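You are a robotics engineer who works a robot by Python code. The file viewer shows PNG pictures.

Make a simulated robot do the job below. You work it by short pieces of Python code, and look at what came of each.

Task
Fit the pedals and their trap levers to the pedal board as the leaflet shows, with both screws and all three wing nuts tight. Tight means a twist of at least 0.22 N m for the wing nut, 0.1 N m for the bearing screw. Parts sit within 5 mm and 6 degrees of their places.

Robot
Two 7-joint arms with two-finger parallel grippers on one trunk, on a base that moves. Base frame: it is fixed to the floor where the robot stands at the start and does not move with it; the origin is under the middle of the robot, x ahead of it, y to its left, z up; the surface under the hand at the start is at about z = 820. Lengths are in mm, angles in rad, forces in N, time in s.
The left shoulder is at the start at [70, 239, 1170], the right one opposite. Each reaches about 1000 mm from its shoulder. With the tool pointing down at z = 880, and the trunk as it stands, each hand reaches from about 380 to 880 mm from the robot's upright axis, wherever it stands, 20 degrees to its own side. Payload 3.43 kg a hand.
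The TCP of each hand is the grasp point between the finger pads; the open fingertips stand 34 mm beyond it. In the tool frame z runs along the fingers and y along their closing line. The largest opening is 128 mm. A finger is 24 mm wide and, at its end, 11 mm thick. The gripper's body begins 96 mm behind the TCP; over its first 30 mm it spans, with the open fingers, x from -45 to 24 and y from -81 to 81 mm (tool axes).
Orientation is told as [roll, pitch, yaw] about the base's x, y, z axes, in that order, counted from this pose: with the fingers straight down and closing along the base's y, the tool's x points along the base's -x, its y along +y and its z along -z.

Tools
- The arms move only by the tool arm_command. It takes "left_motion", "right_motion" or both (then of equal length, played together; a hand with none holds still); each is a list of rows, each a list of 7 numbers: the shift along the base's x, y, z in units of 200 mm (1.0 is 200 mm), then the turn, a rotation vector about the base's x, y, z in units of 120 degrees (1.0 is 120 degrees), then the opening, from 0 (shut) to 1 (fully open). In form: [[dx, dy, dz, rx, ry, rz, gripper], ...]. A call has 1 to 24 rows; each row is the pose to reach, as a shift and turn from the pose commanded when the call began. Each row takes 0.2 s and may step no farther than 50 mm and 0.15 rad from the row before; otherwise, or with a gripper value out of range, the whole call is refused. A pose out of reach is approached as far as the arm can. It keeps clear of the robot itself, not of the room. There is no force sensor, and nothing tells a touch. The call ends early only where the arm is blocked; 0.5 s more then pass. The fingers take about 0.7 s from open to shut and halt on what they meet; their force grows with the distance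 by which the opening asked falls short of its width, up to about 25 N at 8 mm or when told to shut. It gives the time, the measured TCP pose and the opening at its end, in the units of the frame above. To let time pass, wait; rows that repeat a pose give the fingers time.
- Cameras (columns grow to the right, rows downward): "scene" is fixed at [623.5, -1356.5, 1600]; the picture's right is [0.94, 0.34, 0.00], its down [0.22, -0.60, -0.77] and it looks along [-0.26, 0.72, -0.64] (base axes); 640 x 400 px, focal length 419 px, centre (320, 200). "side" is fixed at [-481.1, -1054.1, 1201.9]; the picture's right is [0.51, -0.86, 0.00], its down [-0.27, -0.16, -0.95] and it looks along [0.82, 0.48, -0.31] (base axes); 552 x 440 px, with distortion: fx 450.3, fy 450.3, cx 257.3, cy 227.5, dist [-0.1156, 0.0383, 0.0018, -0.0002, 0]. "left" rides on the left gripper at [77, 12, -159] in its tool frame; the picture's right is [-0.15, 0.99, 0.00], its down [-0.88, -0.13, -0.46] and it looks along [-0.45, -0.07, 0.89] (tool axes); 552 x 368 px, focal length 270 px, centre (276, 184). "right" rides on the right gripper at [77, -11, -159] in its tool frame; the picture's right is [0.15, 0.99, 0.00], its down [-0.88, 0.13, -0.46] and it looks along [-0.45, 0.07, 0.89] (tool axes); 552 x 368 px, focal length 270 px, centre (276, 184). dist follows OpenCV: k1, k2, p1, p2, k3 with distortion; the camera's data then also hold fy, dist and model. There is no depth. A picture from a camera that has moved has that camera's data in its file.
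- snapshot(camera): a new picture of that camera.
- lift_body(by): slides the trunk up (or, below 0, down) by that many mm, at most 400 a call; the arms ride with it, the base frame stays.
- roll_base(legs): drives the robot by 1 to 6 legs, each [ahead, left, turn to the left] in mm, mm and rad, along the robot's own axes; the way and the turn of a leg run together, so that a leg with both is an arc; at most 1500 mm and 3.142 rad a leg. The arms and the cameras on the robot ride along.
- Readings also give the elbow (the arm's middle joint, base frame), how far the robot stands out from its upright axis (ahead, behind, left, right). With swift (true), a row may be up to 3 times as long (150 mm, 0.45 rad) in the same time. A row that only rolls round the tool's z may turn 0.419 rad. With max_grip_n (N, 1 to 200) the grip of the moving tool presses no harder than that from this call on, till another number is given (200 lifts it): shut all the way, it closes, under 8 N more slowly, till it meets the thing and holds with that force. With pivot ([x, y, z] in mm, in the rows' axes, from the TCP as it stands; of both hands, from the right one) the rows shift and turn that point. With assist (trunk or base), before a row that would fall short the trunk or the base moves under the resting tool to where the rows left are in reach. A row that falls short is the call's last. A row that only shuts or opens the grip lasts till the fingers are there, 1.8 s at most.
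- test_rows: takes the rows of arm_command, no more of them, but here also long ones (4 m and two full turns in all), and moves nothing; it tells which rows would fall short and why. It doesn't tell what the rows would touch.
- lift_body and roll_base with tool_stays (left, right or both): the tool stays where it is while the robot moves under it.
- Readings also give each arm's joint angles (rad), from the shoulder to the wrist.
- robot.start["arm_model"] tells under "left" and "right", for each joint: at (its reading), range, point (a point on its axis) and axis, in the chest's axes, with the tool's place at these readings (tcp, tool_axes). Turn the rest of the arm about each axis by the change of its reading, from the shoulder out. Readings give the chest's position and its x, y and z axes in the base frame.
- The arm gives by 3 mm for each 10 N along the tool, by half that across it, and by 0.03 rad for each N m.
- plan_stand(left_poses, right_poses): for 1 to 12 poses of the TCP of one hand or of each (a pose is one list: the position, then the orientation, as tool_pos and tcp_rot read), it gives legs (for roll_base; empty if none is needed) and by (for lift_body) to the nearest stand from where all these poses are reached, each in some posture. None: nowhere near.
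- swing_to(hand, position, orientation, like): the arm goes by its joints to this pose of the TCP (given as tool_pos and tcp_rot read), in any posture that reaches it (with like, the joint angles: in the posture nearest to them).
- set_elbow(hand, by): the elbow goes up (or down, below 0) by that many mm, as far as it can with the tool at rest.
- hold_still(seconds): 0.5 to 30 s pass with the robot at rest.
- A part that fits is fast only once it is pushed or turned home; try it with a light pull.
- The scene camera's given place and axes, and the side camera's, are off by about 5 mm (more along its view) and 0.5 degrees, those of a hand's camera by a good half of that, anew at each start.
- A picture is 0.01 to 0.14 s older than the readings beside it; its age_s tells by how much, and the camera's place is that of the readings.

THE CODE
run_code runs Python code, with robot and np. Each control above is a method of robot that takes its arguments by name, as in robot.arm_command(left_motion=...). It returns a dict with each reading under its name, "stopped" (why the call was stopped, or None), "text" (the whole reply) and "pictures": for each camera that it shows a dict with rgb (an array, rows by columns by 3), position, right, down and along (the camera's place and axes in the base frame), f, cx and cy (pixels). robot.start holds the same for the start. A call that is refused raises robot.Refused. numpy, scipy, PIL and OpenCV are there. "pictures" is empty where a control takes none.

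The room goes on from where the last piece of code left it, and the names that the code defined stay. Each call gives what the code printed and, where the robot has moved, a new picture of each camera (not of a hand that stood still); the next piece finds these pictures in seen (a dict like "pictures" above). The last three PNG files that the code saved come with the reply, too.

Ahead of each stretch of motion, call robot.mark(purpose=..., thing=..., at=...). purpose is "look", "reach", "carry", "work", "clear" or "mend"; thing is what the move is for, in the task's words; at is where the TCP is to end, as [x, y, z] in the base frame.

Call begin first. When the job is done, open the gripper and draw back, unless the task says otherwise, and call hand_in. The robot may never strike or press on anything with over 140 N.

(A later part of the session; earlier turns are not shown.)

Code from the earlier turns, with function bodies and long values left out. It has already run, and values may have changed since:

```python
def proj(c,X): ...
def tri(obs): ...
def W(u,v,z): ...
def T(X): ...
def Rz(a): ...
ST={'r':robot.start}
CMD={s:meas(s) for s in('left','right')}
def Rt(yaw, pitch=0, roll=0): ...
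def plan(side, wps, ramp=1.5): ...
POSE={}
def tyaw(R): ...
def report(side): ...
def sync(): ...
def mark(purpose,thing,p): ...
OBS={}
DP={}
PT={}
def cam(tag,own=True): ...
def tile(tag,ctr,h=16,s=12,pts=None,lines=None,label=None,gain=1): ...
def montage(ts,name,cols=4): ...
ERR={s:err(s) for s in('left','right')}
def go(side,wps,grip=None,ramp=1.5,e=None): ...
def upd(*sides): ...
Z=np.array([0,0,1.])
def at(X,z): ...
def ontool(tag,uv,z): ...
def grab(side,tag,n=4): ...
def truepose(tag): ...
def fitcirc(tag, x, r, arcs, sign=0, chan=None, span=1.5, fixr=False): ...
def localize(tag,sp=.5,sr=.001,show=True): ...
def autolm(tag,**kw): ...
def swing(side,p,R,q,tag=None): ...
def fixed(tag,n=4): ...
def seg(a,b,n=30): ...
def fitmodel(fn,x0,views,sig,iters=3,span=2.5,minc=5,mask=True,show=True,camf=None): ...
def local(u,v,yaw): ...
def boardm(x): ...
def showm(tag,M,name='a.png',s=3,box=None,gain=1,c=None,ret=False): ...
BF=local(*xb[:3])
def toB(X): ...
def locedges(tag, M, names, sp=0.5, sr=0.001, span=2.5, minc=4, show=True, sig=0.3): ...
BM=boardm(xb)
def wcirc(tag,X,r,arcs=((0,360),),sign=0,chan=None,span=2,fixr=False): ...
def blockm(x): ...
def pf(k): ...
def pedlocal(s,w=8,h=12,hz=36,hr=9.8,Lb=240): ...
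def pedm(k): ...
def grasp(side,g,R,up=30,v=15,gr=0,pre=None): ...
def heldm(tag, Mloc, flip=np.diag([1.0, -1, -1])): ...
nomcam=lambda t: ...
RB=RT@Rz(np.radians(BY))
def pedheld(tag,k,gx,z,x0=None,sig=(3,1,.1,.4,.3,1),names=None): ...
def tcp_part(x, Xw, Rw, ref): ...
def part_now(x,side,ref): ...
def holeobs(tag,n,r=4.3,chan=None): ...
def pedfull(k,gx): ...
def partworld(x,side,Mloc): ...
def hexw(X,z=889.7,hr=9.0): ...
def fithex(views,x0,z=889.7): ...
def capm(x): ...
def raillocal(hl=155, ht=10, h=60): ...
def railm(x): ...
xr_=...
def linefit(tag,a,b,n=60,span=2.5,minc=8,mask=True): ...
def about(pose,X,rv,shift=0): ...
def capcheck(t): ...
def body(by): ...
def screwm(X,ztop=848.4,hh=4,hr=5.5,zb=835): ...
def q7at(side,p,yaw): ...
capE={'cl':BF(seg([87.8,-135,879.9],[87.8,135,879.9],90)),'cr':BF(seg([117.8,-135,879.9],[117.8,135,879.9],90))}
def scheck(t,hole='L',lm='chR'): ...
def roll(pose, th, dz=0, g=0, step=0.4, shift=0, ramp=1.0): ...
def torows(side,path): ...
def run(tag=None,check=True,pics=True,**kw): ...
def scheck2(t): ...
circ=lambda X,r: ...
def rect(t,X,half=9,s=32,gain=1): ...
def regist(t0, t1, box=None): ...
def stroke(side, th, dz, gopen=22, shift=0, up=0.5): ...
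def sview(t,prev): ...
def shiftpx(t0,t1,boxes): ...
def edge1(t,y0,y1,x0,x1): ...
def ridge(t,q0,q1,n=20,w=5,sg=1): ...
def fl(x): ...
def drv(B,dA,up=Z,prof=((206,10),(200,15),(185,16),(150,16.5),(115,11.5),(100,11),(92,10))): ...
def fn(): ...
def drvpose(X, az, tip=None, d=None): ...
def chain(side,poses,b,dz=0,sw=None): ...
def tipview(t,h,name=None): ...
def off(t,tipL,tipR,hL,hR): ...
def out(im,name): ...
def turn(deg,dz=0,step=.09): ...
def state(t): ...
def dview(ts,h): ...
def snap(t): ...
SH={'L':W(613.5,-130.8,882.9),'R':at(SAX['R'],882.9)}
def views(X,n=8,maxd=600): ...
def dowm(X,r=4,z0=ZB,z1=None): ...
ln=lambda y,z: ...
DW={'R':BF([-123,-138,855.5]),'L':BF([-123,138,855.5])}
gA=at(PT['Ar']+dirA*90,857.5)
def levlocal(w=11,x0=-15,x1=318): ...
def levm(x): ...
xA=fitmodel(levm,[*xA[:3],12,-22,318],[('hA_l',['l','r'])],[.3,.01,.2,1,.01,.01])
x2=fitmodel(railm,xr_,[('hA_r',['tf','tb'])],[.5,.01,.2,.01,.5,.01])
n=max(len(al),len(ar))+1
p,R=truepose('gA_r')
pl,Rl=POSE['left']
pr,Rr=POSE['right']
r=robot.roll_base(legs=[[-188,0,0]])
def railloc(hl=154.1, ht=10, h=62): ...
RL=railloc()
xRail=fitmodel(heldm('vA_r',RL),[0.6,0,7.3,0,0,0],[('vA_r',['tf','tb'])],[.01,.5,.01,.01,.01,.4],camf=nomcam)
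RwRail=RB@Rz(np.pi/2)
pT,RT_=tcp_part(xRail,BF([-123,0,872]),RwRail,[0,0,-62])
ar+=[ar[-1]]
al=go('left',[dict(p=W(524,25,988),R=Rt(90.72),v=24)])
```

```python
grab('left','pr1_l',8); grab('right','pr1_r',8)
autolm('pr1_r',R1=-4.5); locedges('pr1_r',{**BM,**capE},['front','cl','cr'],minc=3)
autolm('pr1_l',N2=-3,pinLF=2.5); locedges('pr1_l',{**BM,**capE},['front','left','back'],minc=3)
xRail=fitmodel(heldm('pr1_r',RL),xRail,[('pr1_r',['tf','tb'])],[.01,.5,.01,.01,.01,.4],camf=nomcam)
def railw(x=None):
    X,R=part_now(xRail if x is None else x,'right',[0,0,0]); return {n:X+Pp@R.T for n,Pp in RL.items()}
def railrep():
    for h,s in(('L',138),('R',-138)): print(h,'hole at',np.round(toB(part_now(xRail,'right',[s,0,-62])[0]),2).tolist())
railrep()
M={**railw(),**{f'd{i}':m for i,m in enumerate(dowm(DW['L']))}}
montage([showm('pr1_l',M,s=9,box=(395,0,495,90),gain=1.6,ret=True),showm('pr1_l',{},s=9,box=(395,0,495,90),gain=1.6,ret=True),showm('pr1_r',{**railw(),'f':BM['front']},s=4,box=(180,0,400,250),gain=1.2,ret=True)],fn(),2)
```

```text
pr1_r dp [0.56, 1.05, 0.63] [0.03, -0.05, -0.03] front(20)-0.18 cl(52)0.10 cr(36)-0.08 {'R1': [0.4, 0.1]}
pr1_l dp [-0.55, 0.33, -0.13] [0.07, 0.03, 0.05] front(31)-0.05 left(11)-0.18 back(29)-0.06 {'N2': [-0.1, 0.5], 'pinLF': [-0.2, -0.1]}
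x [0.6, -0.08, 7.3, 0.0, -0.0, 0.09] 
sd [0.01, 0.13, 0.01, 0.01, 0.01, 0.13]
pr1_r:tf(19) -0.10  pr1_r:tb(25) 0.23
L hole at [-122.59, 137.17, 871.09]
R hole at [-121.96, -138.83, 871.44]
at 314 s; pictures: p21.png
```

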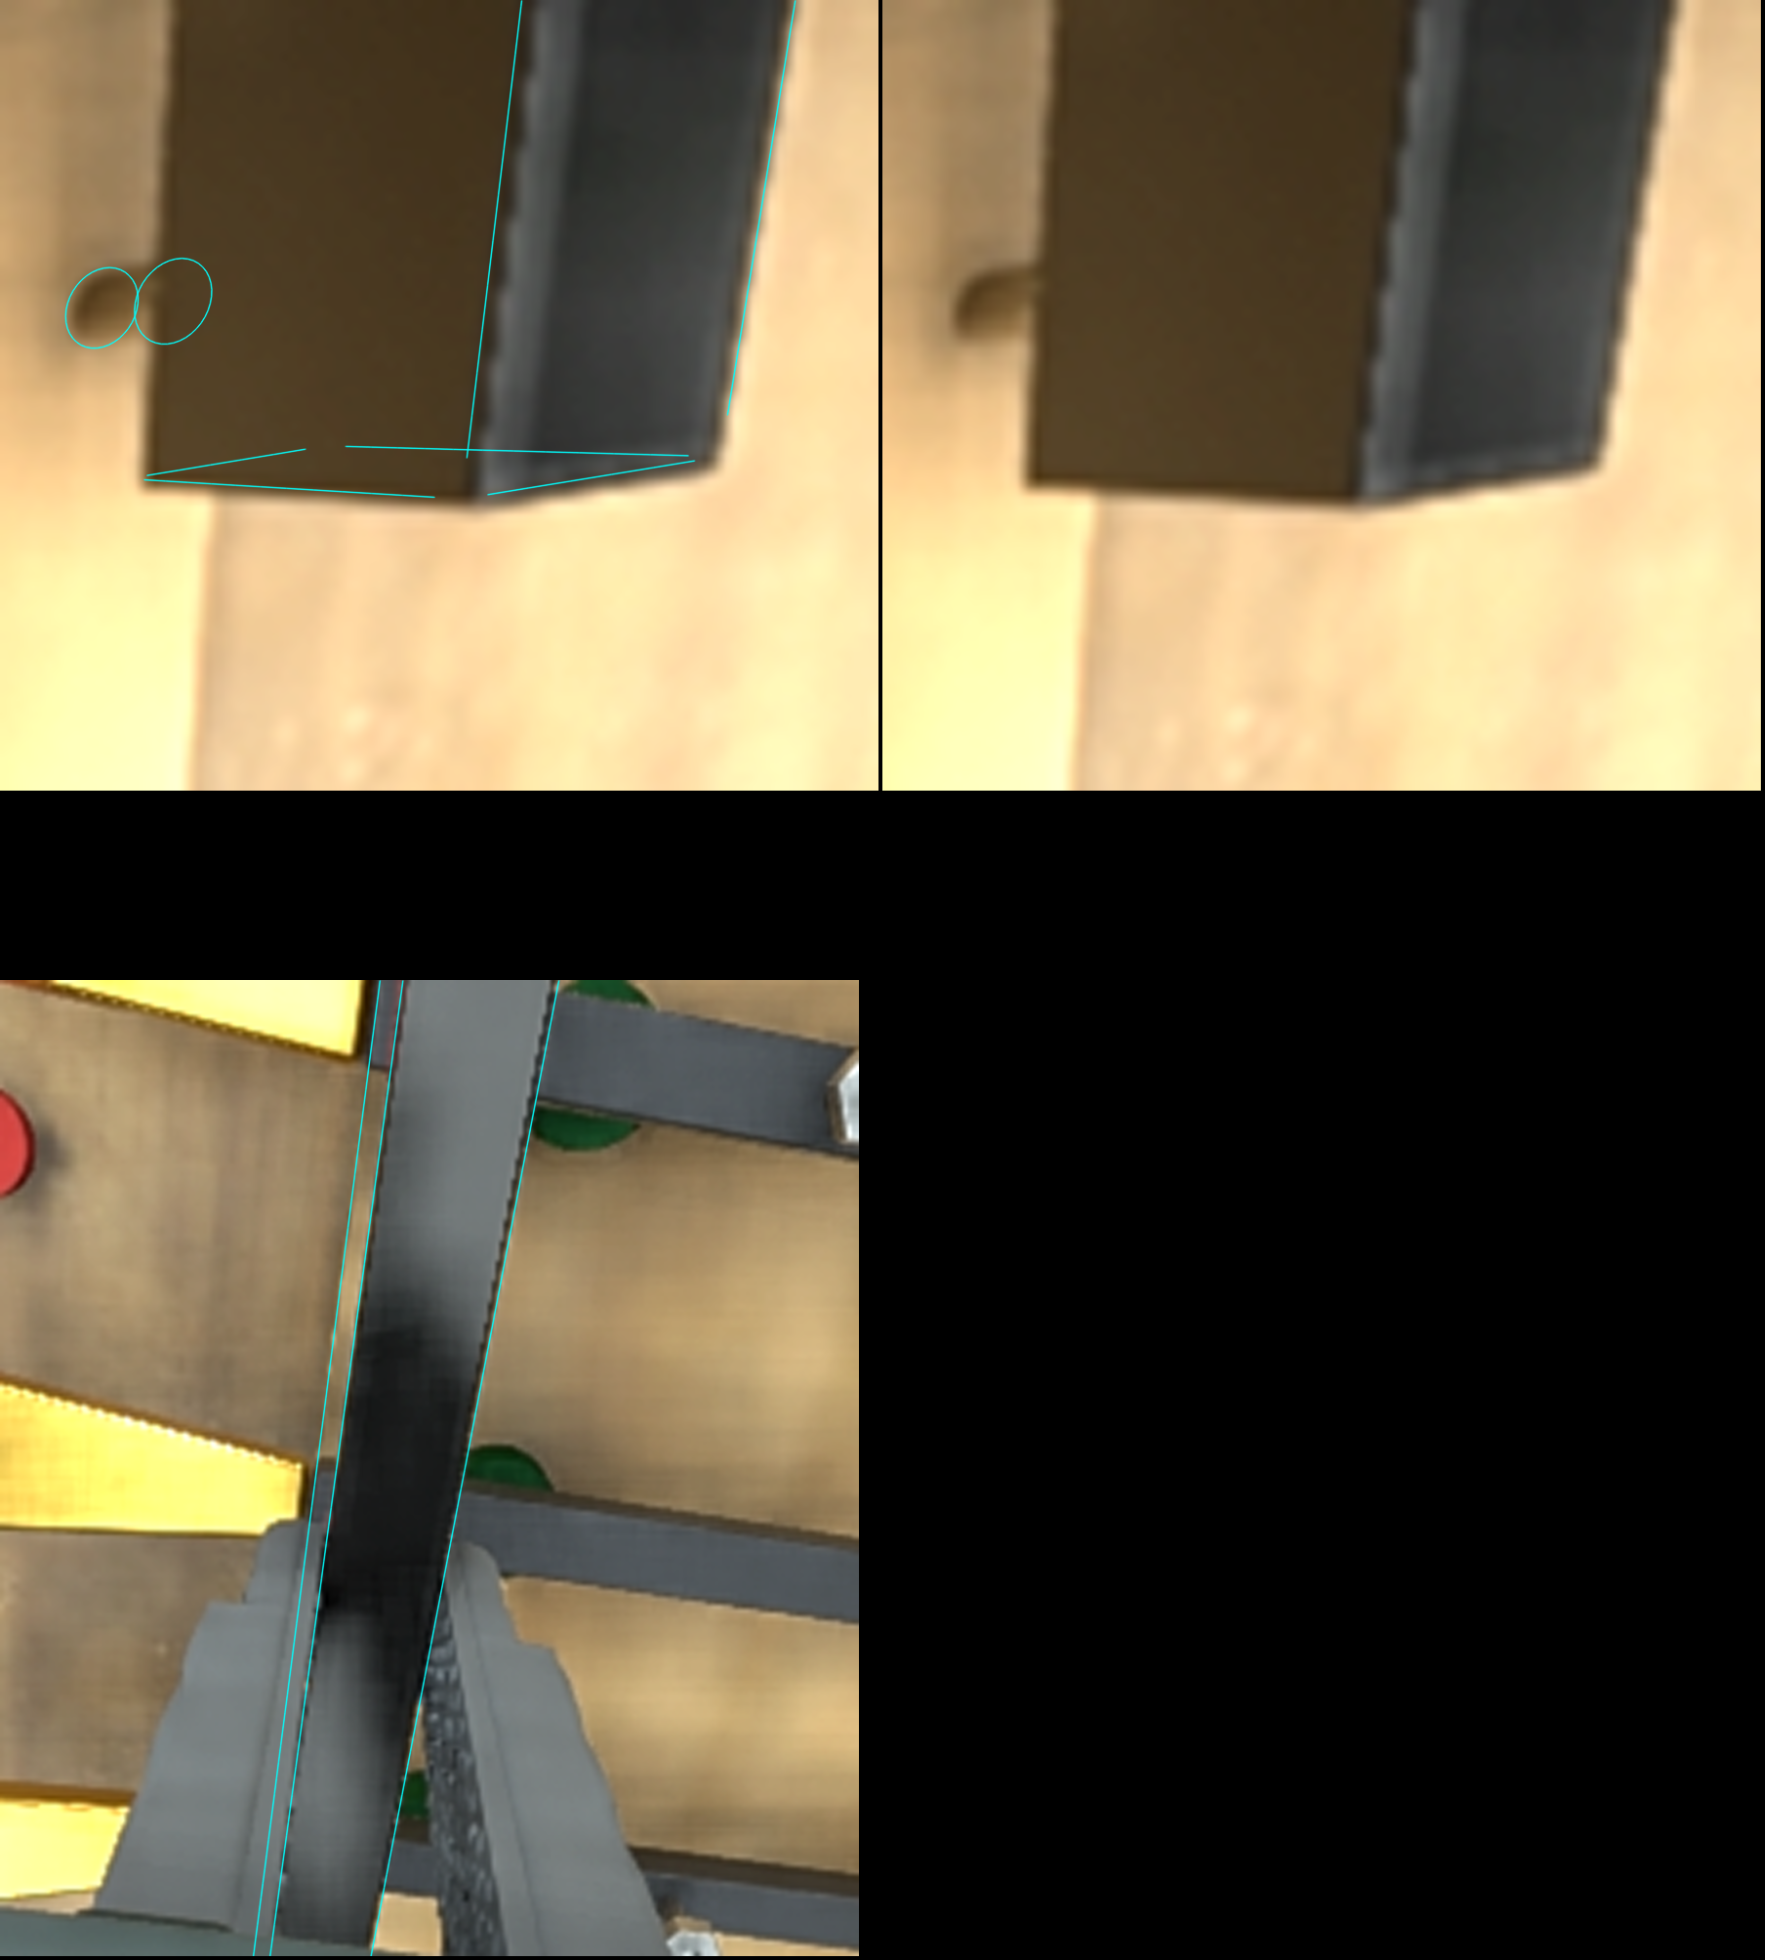

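```python
RL=railloc(155,10,62)
def railcheck(t):
    grab('left',t+'_l',8); grab('right',t+'_r',8)
    autolm(t+'_r',R1=-4.5); locedges(t+'_r',{**BM,**capE},['front','cl','cr'],minc=3); DP[t+'_l']=DP['pr1_l']
    railrep(); print('err',T(ERR['right'][0]))
    M={**railw(),**{f'd{i}':m for i,m in enumerate(dowm(DW['L']))}}
    fixed('sideX',6); fixed('sceneX',6); M2={**railw(),**{f'd{i}':m for i,m in enumerate(dowm(DW['R']))}}
    montage([showm(t+'_l',M,s=9,box=(390,0,490,80),gain=1.6,ret=True),showm(t+'_r',{**railw(),'f':BM['front']},s=3,box=(150,0,430,240),gain=1.2,ret=True),showm('sideX',{},s=12,box=(155,205,230,265),gain=1.5,ret=True),showm('sceneX',{},s=12,box=(265,145,335,205),gain=1.4,ret=True)],fn(),2)
pT,RT_=tcp_part(xRail,BF([-123,-0.1,858.3]),RwRail,[0,0,-62])
a=go('right',[dict(p=pT+6*Z,R=RT_,v=6,b=2),dict(p=pT,v=4)]); run('pr2',right=a); railcheck('pr2')
```

```text
right tcp [388.46, -181.98, 927.34] rot [-0.14, -0.07, -89.08] | err [0.58, -0.46, -0.99] [-0.15, 0.18, 0.12] | grip 20.0 q [1.0, 0.24, -1.69, 2.14, -2.17, 1.66, 0.32] t 315.7
pr2_r dp [-0.02, 0.9, -0.13] [0.02, -0.02, -0.01] front(17)-0.15 cl(41)0.03 cr(27)-0.01 {'R1': [0.1, 0.1]}
L hole at [-123.26, 137.28, 858.38]
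R hole at [-122.73, -138.72, 858.8]
err [ 0.8 -1.2 -0.4]
at 316 s; pictures: scene, right, side, p22.png
```

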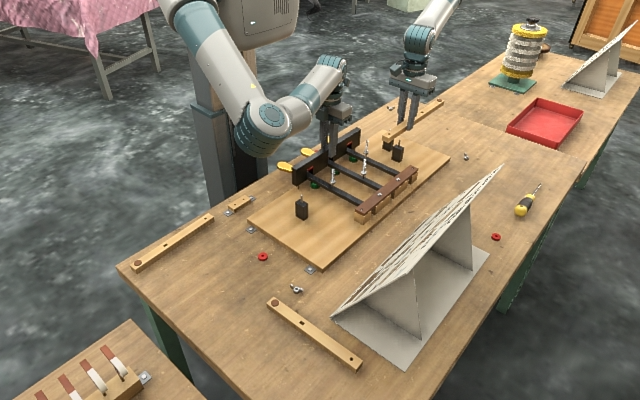

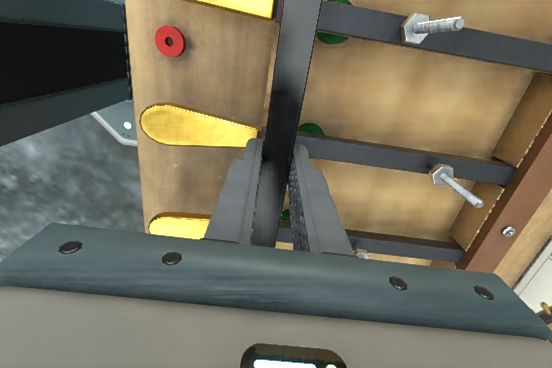

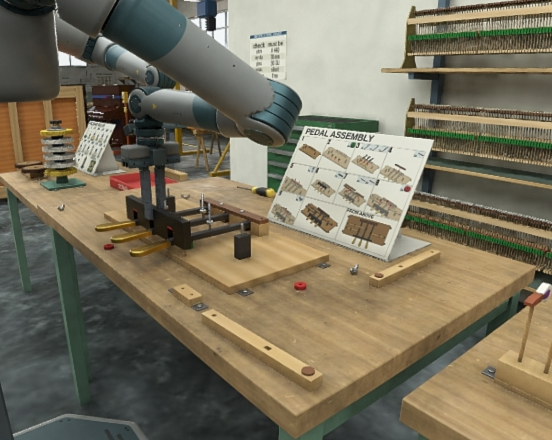

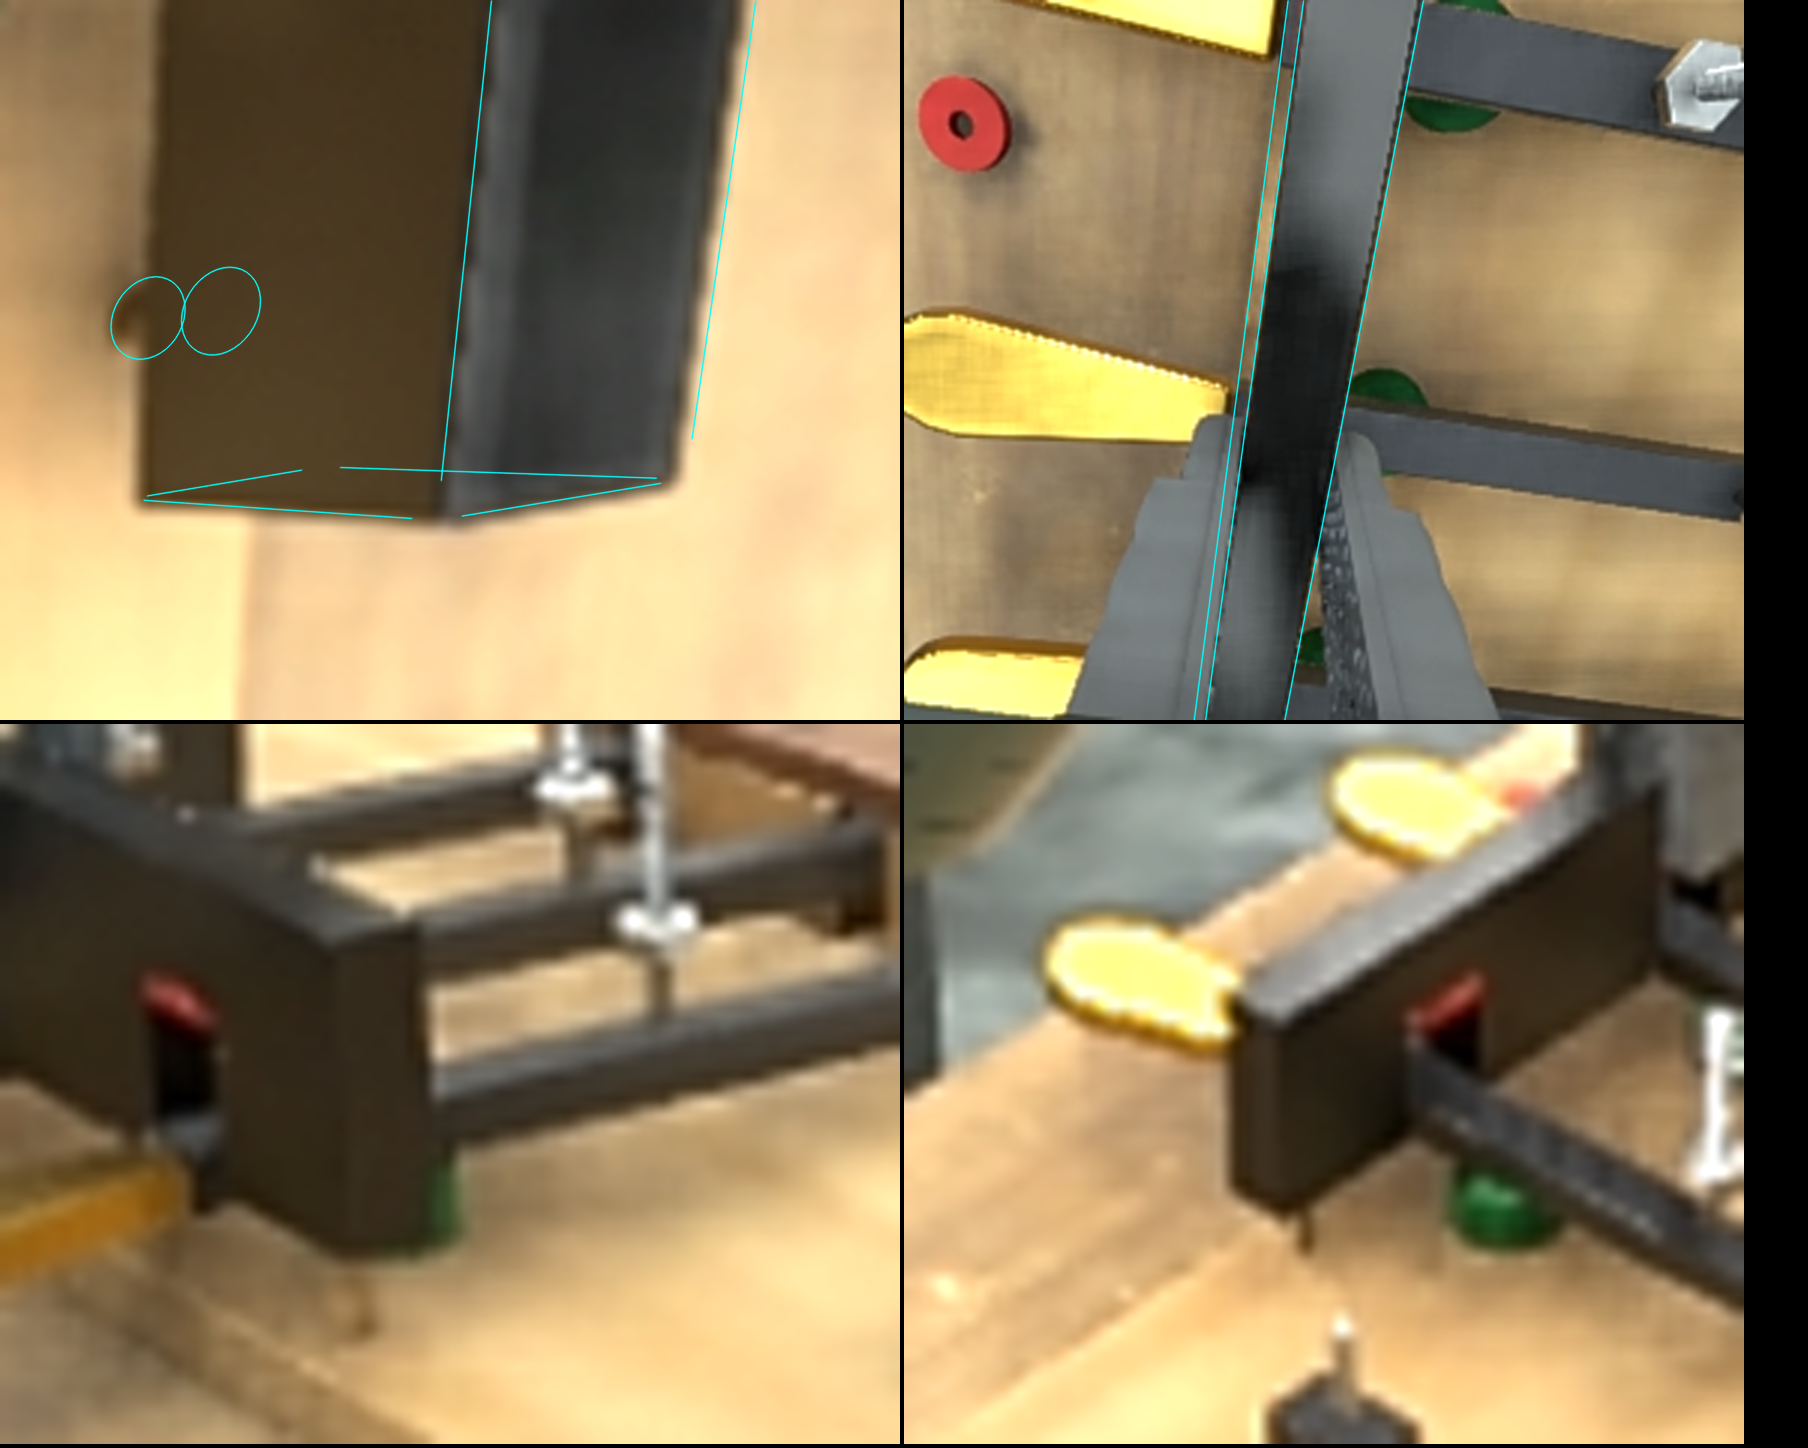

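```python
pc,Rc=CMD['right']
run('pr3',right=plan('right',[dict(p=pc+W(0,.3,-8),R=Rz(np.radians(-.05))@Rc,v=2.5)],1.0)); railcheck('pr3')
```

```text
right tcp [387.83, -182.35, 920.44] rot [-0.12, -0.07, -89.08] | err [-0.04, -1.13, 0.11] [-0.14, 0.16, 0.16] | grip 20.0 q [1.0, 0.24, -1.7, 2.13, -2.19, 1.64, 0.31] t 316.9
pr3_r dp [0.51, 0.38, -0.08] [0.02, -0.05, -0.02] front(17)-0.24 cl(36)0.06 cr(21)0.02 {'R1': [0.2, 0.0]}
L hole at [-123.29, 137.48, 851.22]
R hole at [-122.76, -138.52, 851.59]
err [ 0.7 -1.4  0.4]
at 317 s; pictures: scene, right, side, p23.png
```

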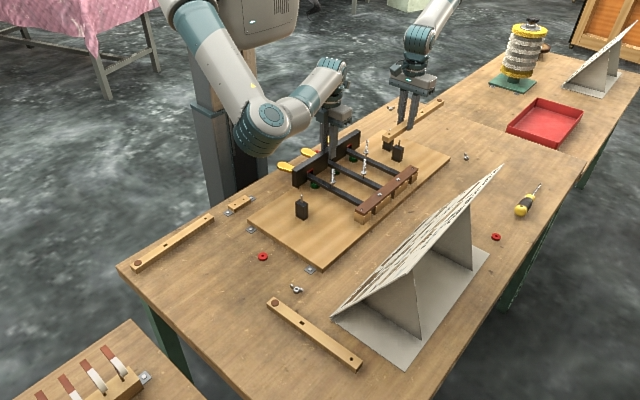

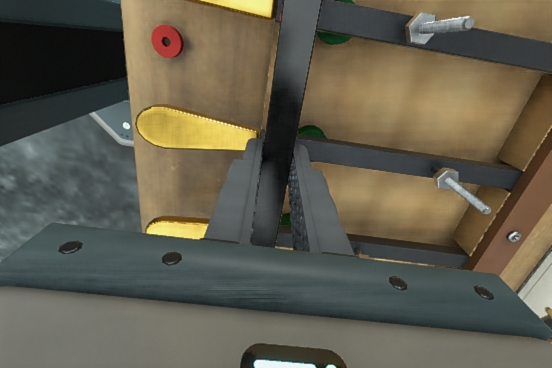

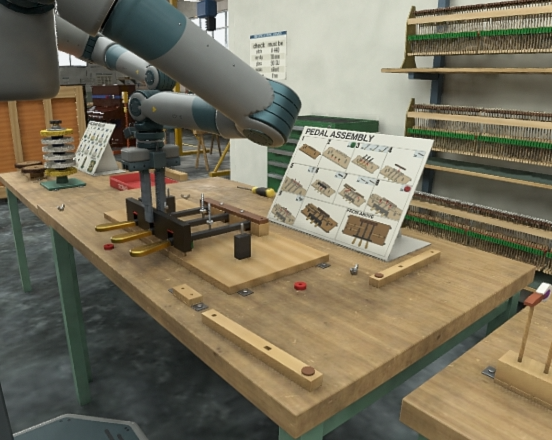

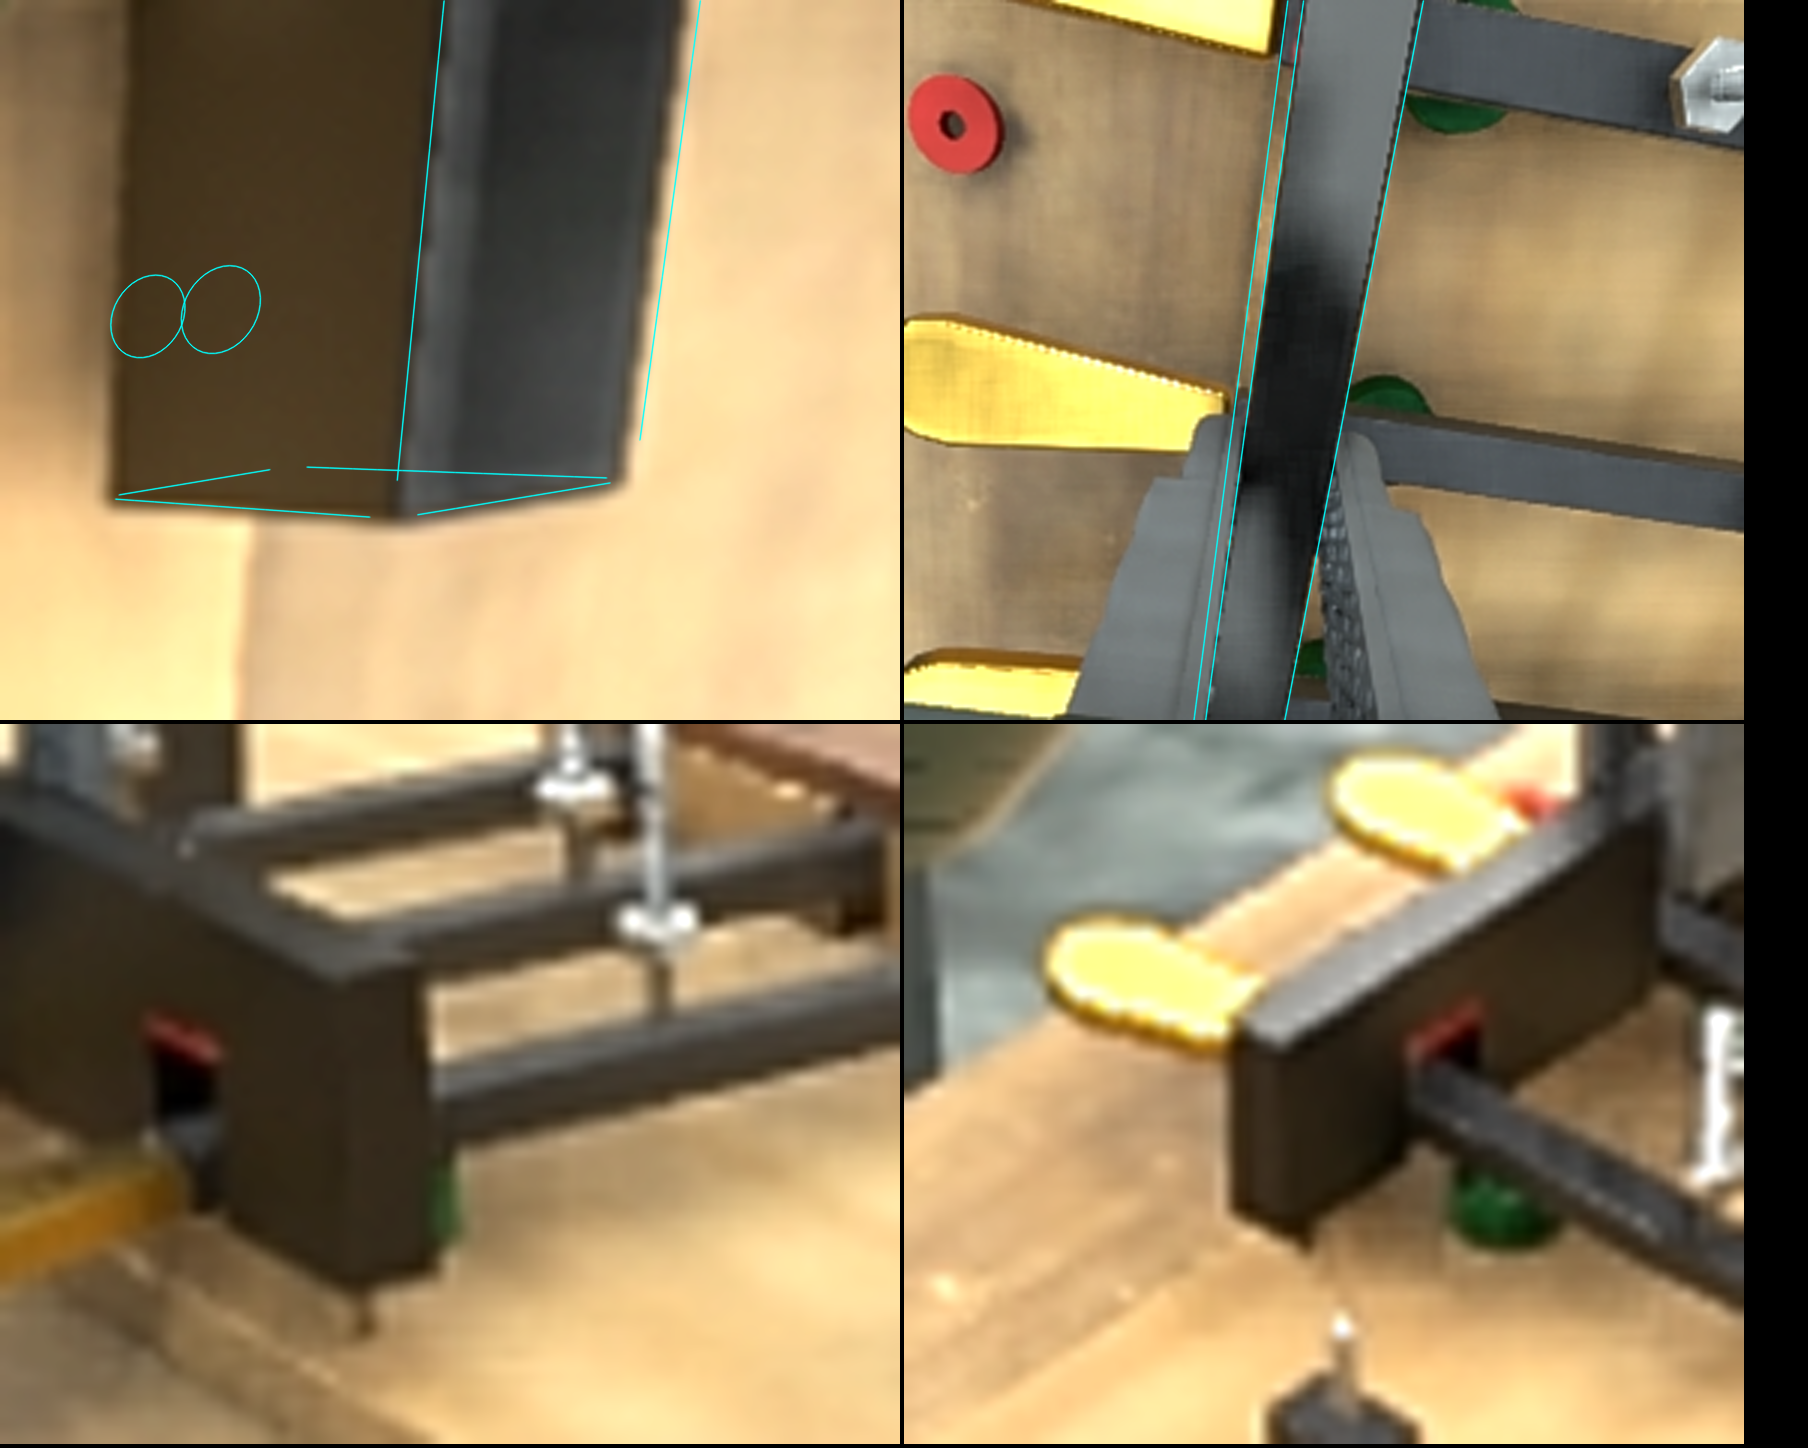

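```python
pc,Rc=CMD['right']
run('pr4',right=plan('right',[dict(p=pc+W(0,0,-17),v=4)],1.0)); railcheck('pr4')
```

```text
right tcp [387.72, -182.39, 907.67] rot [0.03, -0.12, -89.14] | err [-0.15, -1.18, 4.34] [-0.19, 0.01, 0.11] | grip 20.0 q [0.98, 0.24, -1.72, 2.1, -2.21, 1.62, 0.3] t 318.4
pr4_r dp [0.62, -0.24, 0.98] [-0.01, -0.04, -0.01] front(15)0.09 cl(27)0.02 cr(12)-0.02 {'R1': [0.4, -0.0]}
L hole at [-123.09, 137.53, 837.13]
R hole at [-122.8, -138.47, 837.63]
err [ 0.6 -1.3  3.3]
at 318 s; pictures: scene, right, side, p24.png
```

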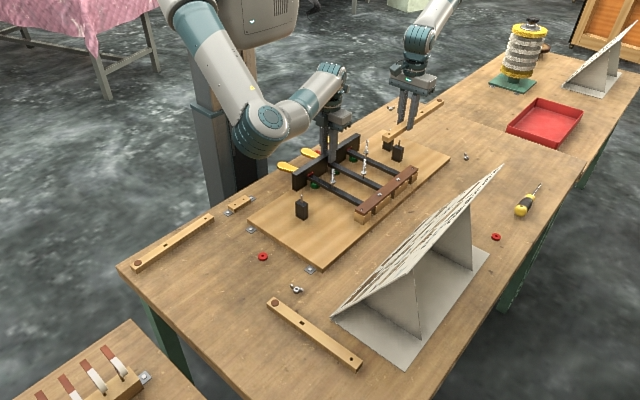

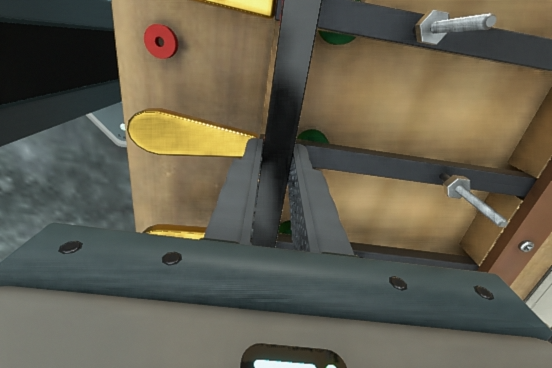

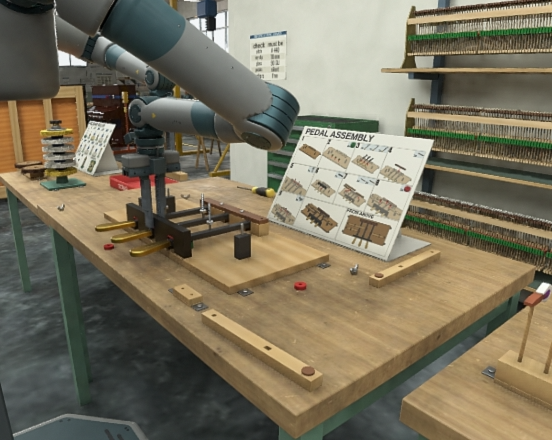

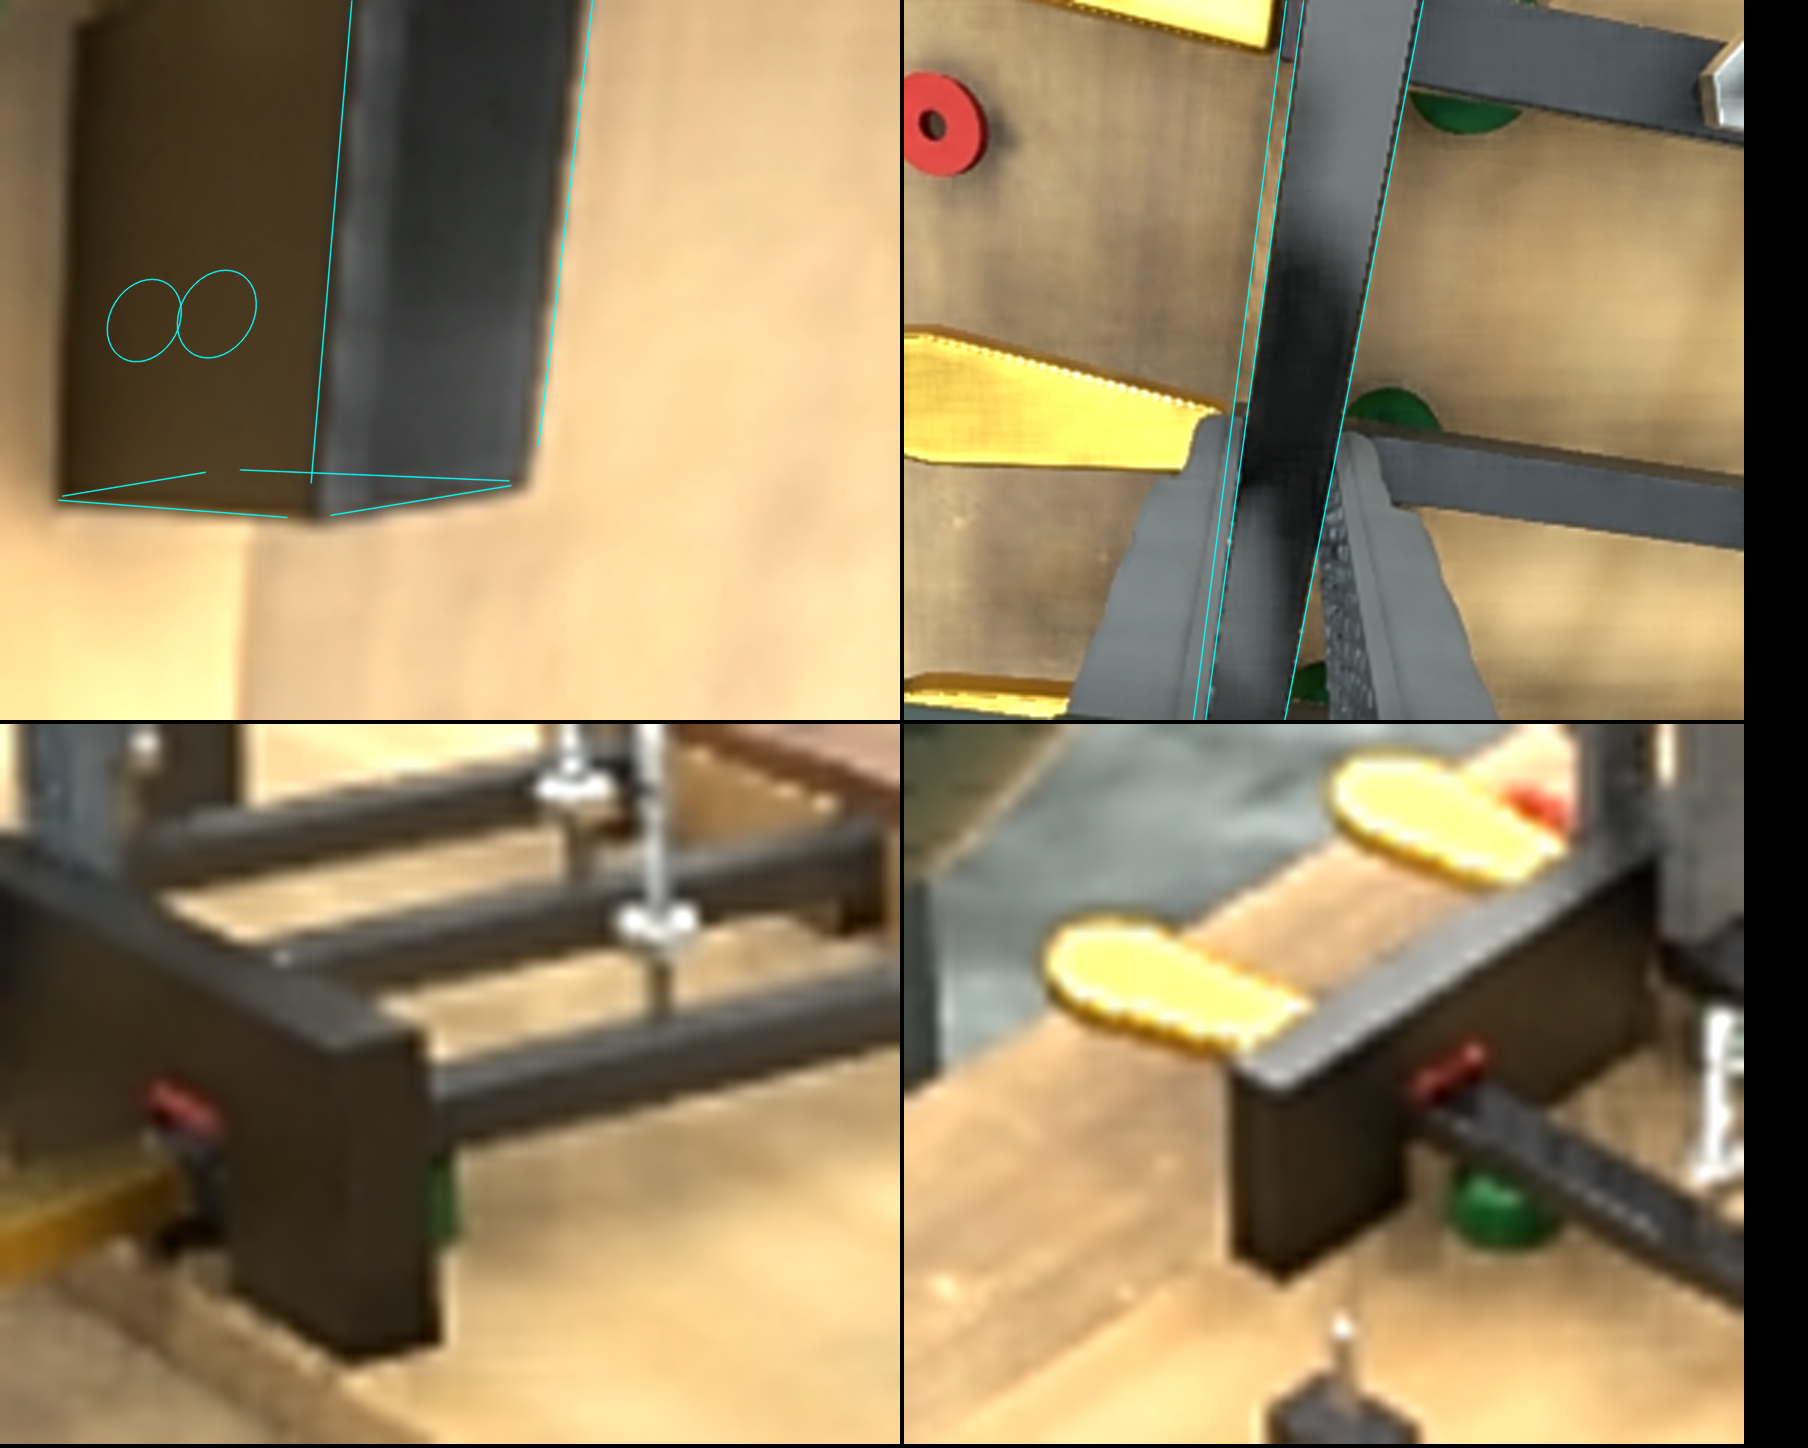

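```python
SD={'M':BF([12.9,0.1,934]),'L':BF([-46.3,94.7,934]),'R':BF([-26.2,-95,934])}
VS={'M':['pr1_r','pr3_r','pr4_r','ro5','hr3','tb2','to7','e3'],'L':['pr1_r','pr3_r','pr4_r','vA_r','to7','ts3','hs5','e3'],'R':['ro5','ro2','hr1','hr3','g1R','f2','e3','f3']}
for t in('vA_r','e3','f2','f3'): 
    locedges(t,{**BM,**capE},['front','back','cl','cr'],minc=3)
montage([tile(t,proj(cam(t),SD[h])[0],10,12,pts=proj(cam(t),[SD[h]]),lines=[proj(cam(t),circ(SD[h],3))]) if abs(proj(cam(t),SD[h])[0]-[276,184]).max()<420 else np.zeros((240,240,3),'uint8') for h in 'MLR' for t in VS[h]],fn(),8)
```

```text
vA_r dp [0.77, -0.22, 0.87] [-0.04, 0.05, -0.03] front(37)0.16 back(47)-0.91 cl(65)0.45 cr(77)0.24 {}
e3 dp [0.0, -0.32, 0.11] [-0.01, 0.05, -0.03] front(57)0.17 back(57)-0.18 cl(57)-0.07 cr(59)0.14 {}
f2 dp [-0.93, -0.32, 0.5] [-0.01, 0.07, -0.03] front(56)0.17 back(45)-0.17 cl(36)-0.10 cr(28)0.03 {}
f3 dp [-0.24, 1.04, 0.87] [-0.06, -0.1, 0.07] front(88)0.36 back(20)0.24 cl(61)-0.22 cr(31)-0.26 {}
at 318 s; pictures: p25.png
```

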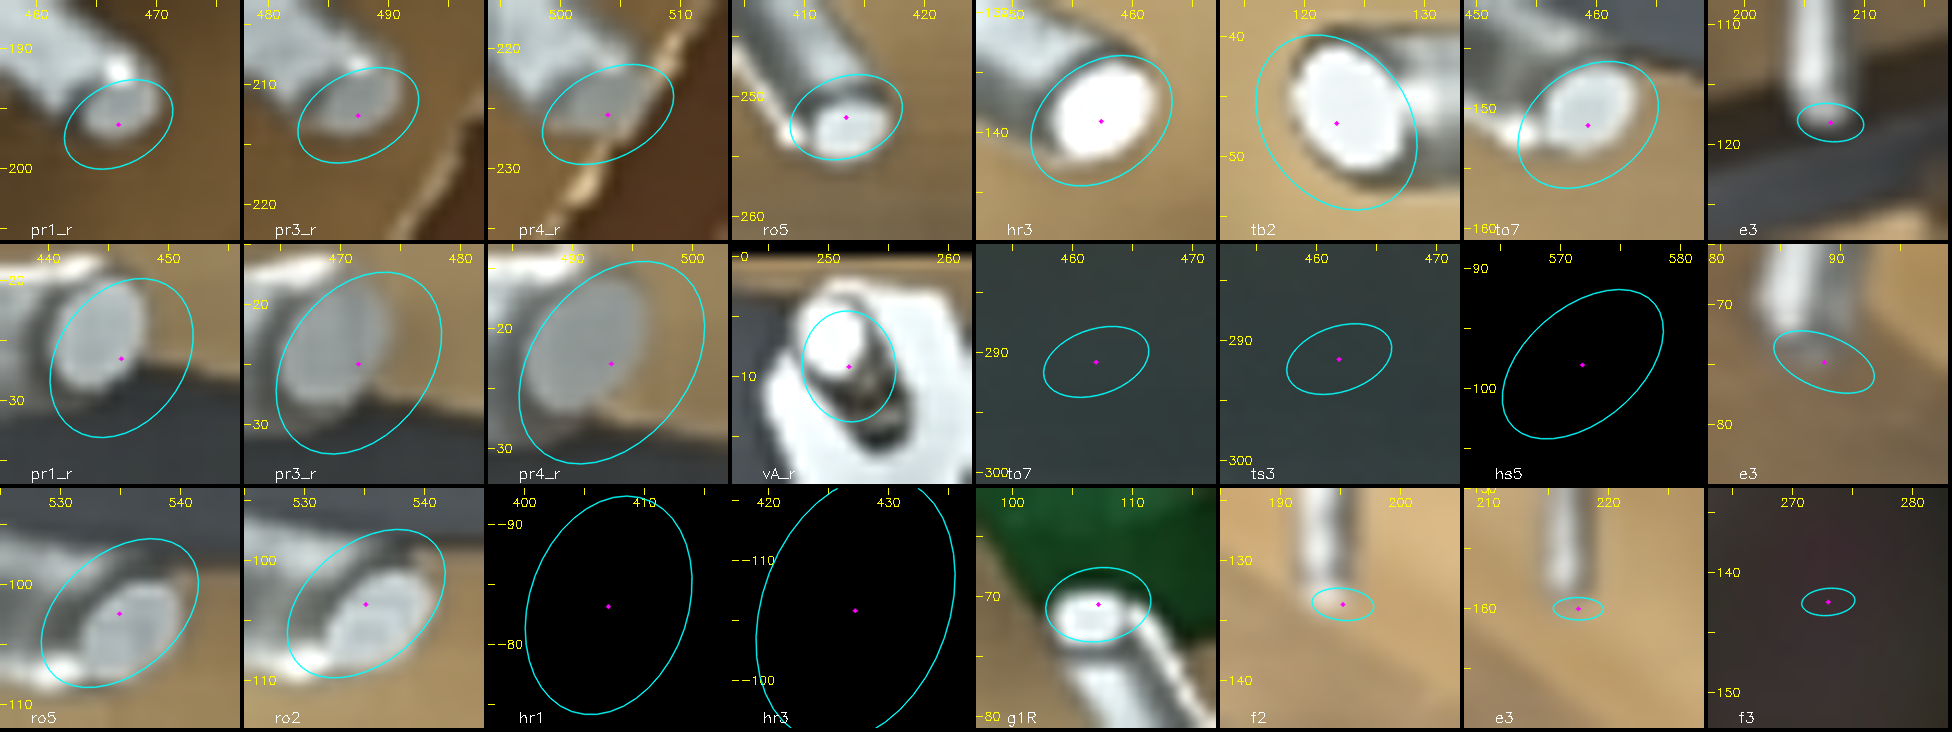

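```python
OS={'M':{'pr1_r':(466.8,195.0),'pr3_r':(487.5,211.4),'ro5':(413.8,252.7),'hr3':(457.4,138.3),'tb2':(123.6,46.0),'to7':(459.4,149.9)},'L':{'pr1_r':(444.3,24.6),'pr3_r':(469.4,23.2),'pr4_r':(491.2,21.1),'vA_r':(250.3,6.9)},'R':{'ro5':(535.7,104.1),'ro2':(535.9,104.8),'g1R':(106.5,71.9)}}
for h in 'MLR':
    X,res=tri([(cam(t),q) for t,q in OS[h].items()]); print(h,toB(X),res); SD[h]=X
print({n:toB(PT[n]).round(1).tolist() for n in('pinLB','pinLF','pinR')})
# lever A in the left hand: origin = round hole centre on the top face, x toward the slot
def levloc(w=12,x0=-20,x1=318,xs=190):
    M=levlocal(w,x0,x1); M['h']=np.array(circ(np.zeros(3),3.5)); return M
LA=levloc()
p,R=truepose('gA_l'); zt=(R.T@(at(p,838)-p))[2]; print('top face at tool z',zt)
xh,rh,sd=fitcirc('gA_l',ontool('gA_l',(258,25),zt),3.5,[(0,360)]); print(xh,rh,sd)
xLA=fitmodel(heldm('gA_l',LA),[*xh,0,0,180],[('gA_l',['l','r'])],[.01,.5,.01,.01,.01,1],camf=nomcam)
xLA2=fitmodel(heldm('pr4_l',LA),xLA,[('pr4_l',['l','r'])],[.01,.5,.01,.01,.01,1],camf=nomcam)
montage([tile(t,(258,25),12,20,lines=[proj(nomcam(t),m) for m in heldm(t,LA)(xLA).values()]) for t in('gA_l','vA_l','pr4_l')],fn(),3)
```

```text
M [ 12.7   0.4 933.5] [[-0.5, 0.6], [-0.6, 0.3], [-0.4, -1.0], [0.2, 0.7], [0.0, 0.5], [-0.5, 1.9]]
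L [-47.5  95.5 933.9] [[0.2, -0.1], [0.3, -0.6], [0.1, -0.8], [-0.0, 0.9]]
R [-28.4 -94.  932. ] [[-0.6, -0.4], [-0.6, 0.0], [-0.7, -0.6]]
{'pinLB': [12.4, 190.2, 914.6], 'pinLF': [-47.5, 225.0, 914.6], 'pinR': [-26.5, -224.6, 914.7]}
top face at tool z 18.606814750493992
[89.2  0.7 18.6] 3.726783977330307 0.05
x [89.23, 0.56, 18.61, 0.0, 0.0, 180.09] 
sd [0.01, 0.11, 0.01, 0.01, 0.01, 0.1]
gA_l:l(23) -0.33  gA_l:r(36) 0.30
x [89.23, 0.49, 18.61, 0.0, 0.0, 179.97] 
sd [0.01, 0.12, 0.01, 0.01, 0.01, 0.11]
pr4_l:l(23) -0.51  pr4_l:r(36) 0.64
at 318 s; pictures: p26.png
```

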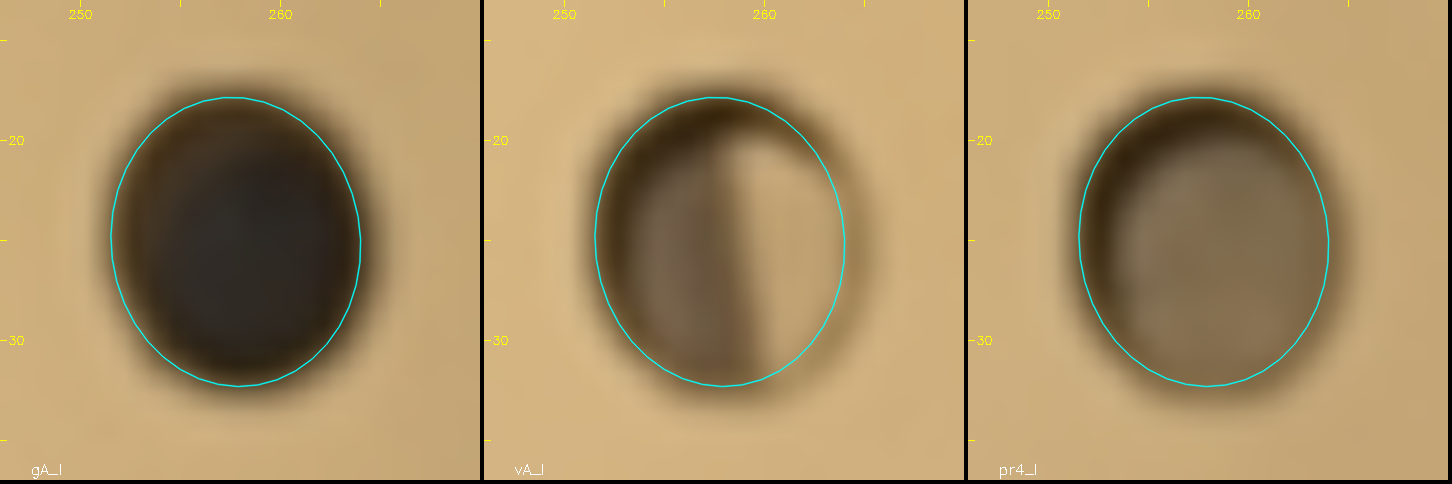

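```python
SD={'M':BF([12.7,0.3,933.7]),'L':BF([-47.5,95.3,933.7]),'R':BF([-27.2,-94.9,933.7])}
PIN={'M':PT['pinLB'],'L':PT['pinLF'],'R':PT['pinR']}
xLA=np.array([89.23,0.65,18.6,0,0,180.02])
def levR(h):
    d=(PIN[h]-SD[h]); return Rz(np.arctan2(d[1],d[0]))
def levpose(x,h,zbot): return tcp_part(x,at(SD[h],zbot),levR(h),[0,0,-18])
pT,RT_=levpose(xLA,'M',937.5); print(T(pT),tyaw(RT_))
dirC=(PT['Cs']-PT['Cr'])*[1,1,0]; dirC/=np.linalg.norm(dirC); yC=np.degrees(np.arctan2(T(dirC)[1],T(dirC)[0]))%360; gC=at(PT['Cr']+dirC*80,857.5); print(yC,T(gC))
pc,Rc=CMD['right']; ERR['right']=(W(0.5,-1,0),np.eye(3))
mark('clear','rail',pc+60*Z)
run(None,right=[(pc+3.5*Z,Rc,42)],pics=False)
mark('carry','long trap lever',levpose(xLA,'M',891)[0])
ar=go('right',[dict(p=pc+70*Z,v=30,b=25),dict(p=W(345,-430,985),b=60),dict(p=gC+W(3,25,90),R=Rt(yC),g=44,b=35),dict(p=gC+40*Z,v=25)])
upd('left'); al=[(*CMD['left'],0)]*5+go('left',[dict(p=pT+W(0,14,13),R=RT_,v=22,b=10),dict(p=pT,v=9)]); al+=[al[-1]]
print(len(al),len(ar)); run('pA1',left=al,right=ar); upd('left','right')
```

```text
[523.4 -90.3 974.1] [ 0.   0.  90.8]
274.0182644465157 [ 303.  -667.5  857.5]
25 16
Traceback (most recent call last):
  File "code154", line 15, in <module>
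    print(len(al),len(ar)); run('pA1',left=al,right=ar); upd('left','right')
                            ~~~^^^^^^^^^^^^^^^^^^^^^^^^
  File "code90", line 15, in run
    if 'short' in t or check=='only': raise RuntimeError(f'not run ({n} rows): '+t)
                                      ^^^^^^^^^^^^^^^^^^^^^^^^^^^^^^^^^^^^^^^^^^^^^
RuntimeError: not run (25 rows): left hand would fall short: row 11, 12, 13 (row 11: joint 7 at its end (1 is at the shoulder); short by 26.0 mm and 0.297 rad; another posture of the arm reaches the last pose; with assist the robot looks for a place from which the rows are in reach)
right hand would fall short: row 4, 5, 6, 7, 8, 9 (row 4: joint 4 at its end (1 is at the shoulder); short by 24.0 mm and 0.0 rad; another posture of the arm reaches the last pose; with assist the robot looks for a place from which the rows are in reach)
at 319 s; pictures: scene, right, side
```

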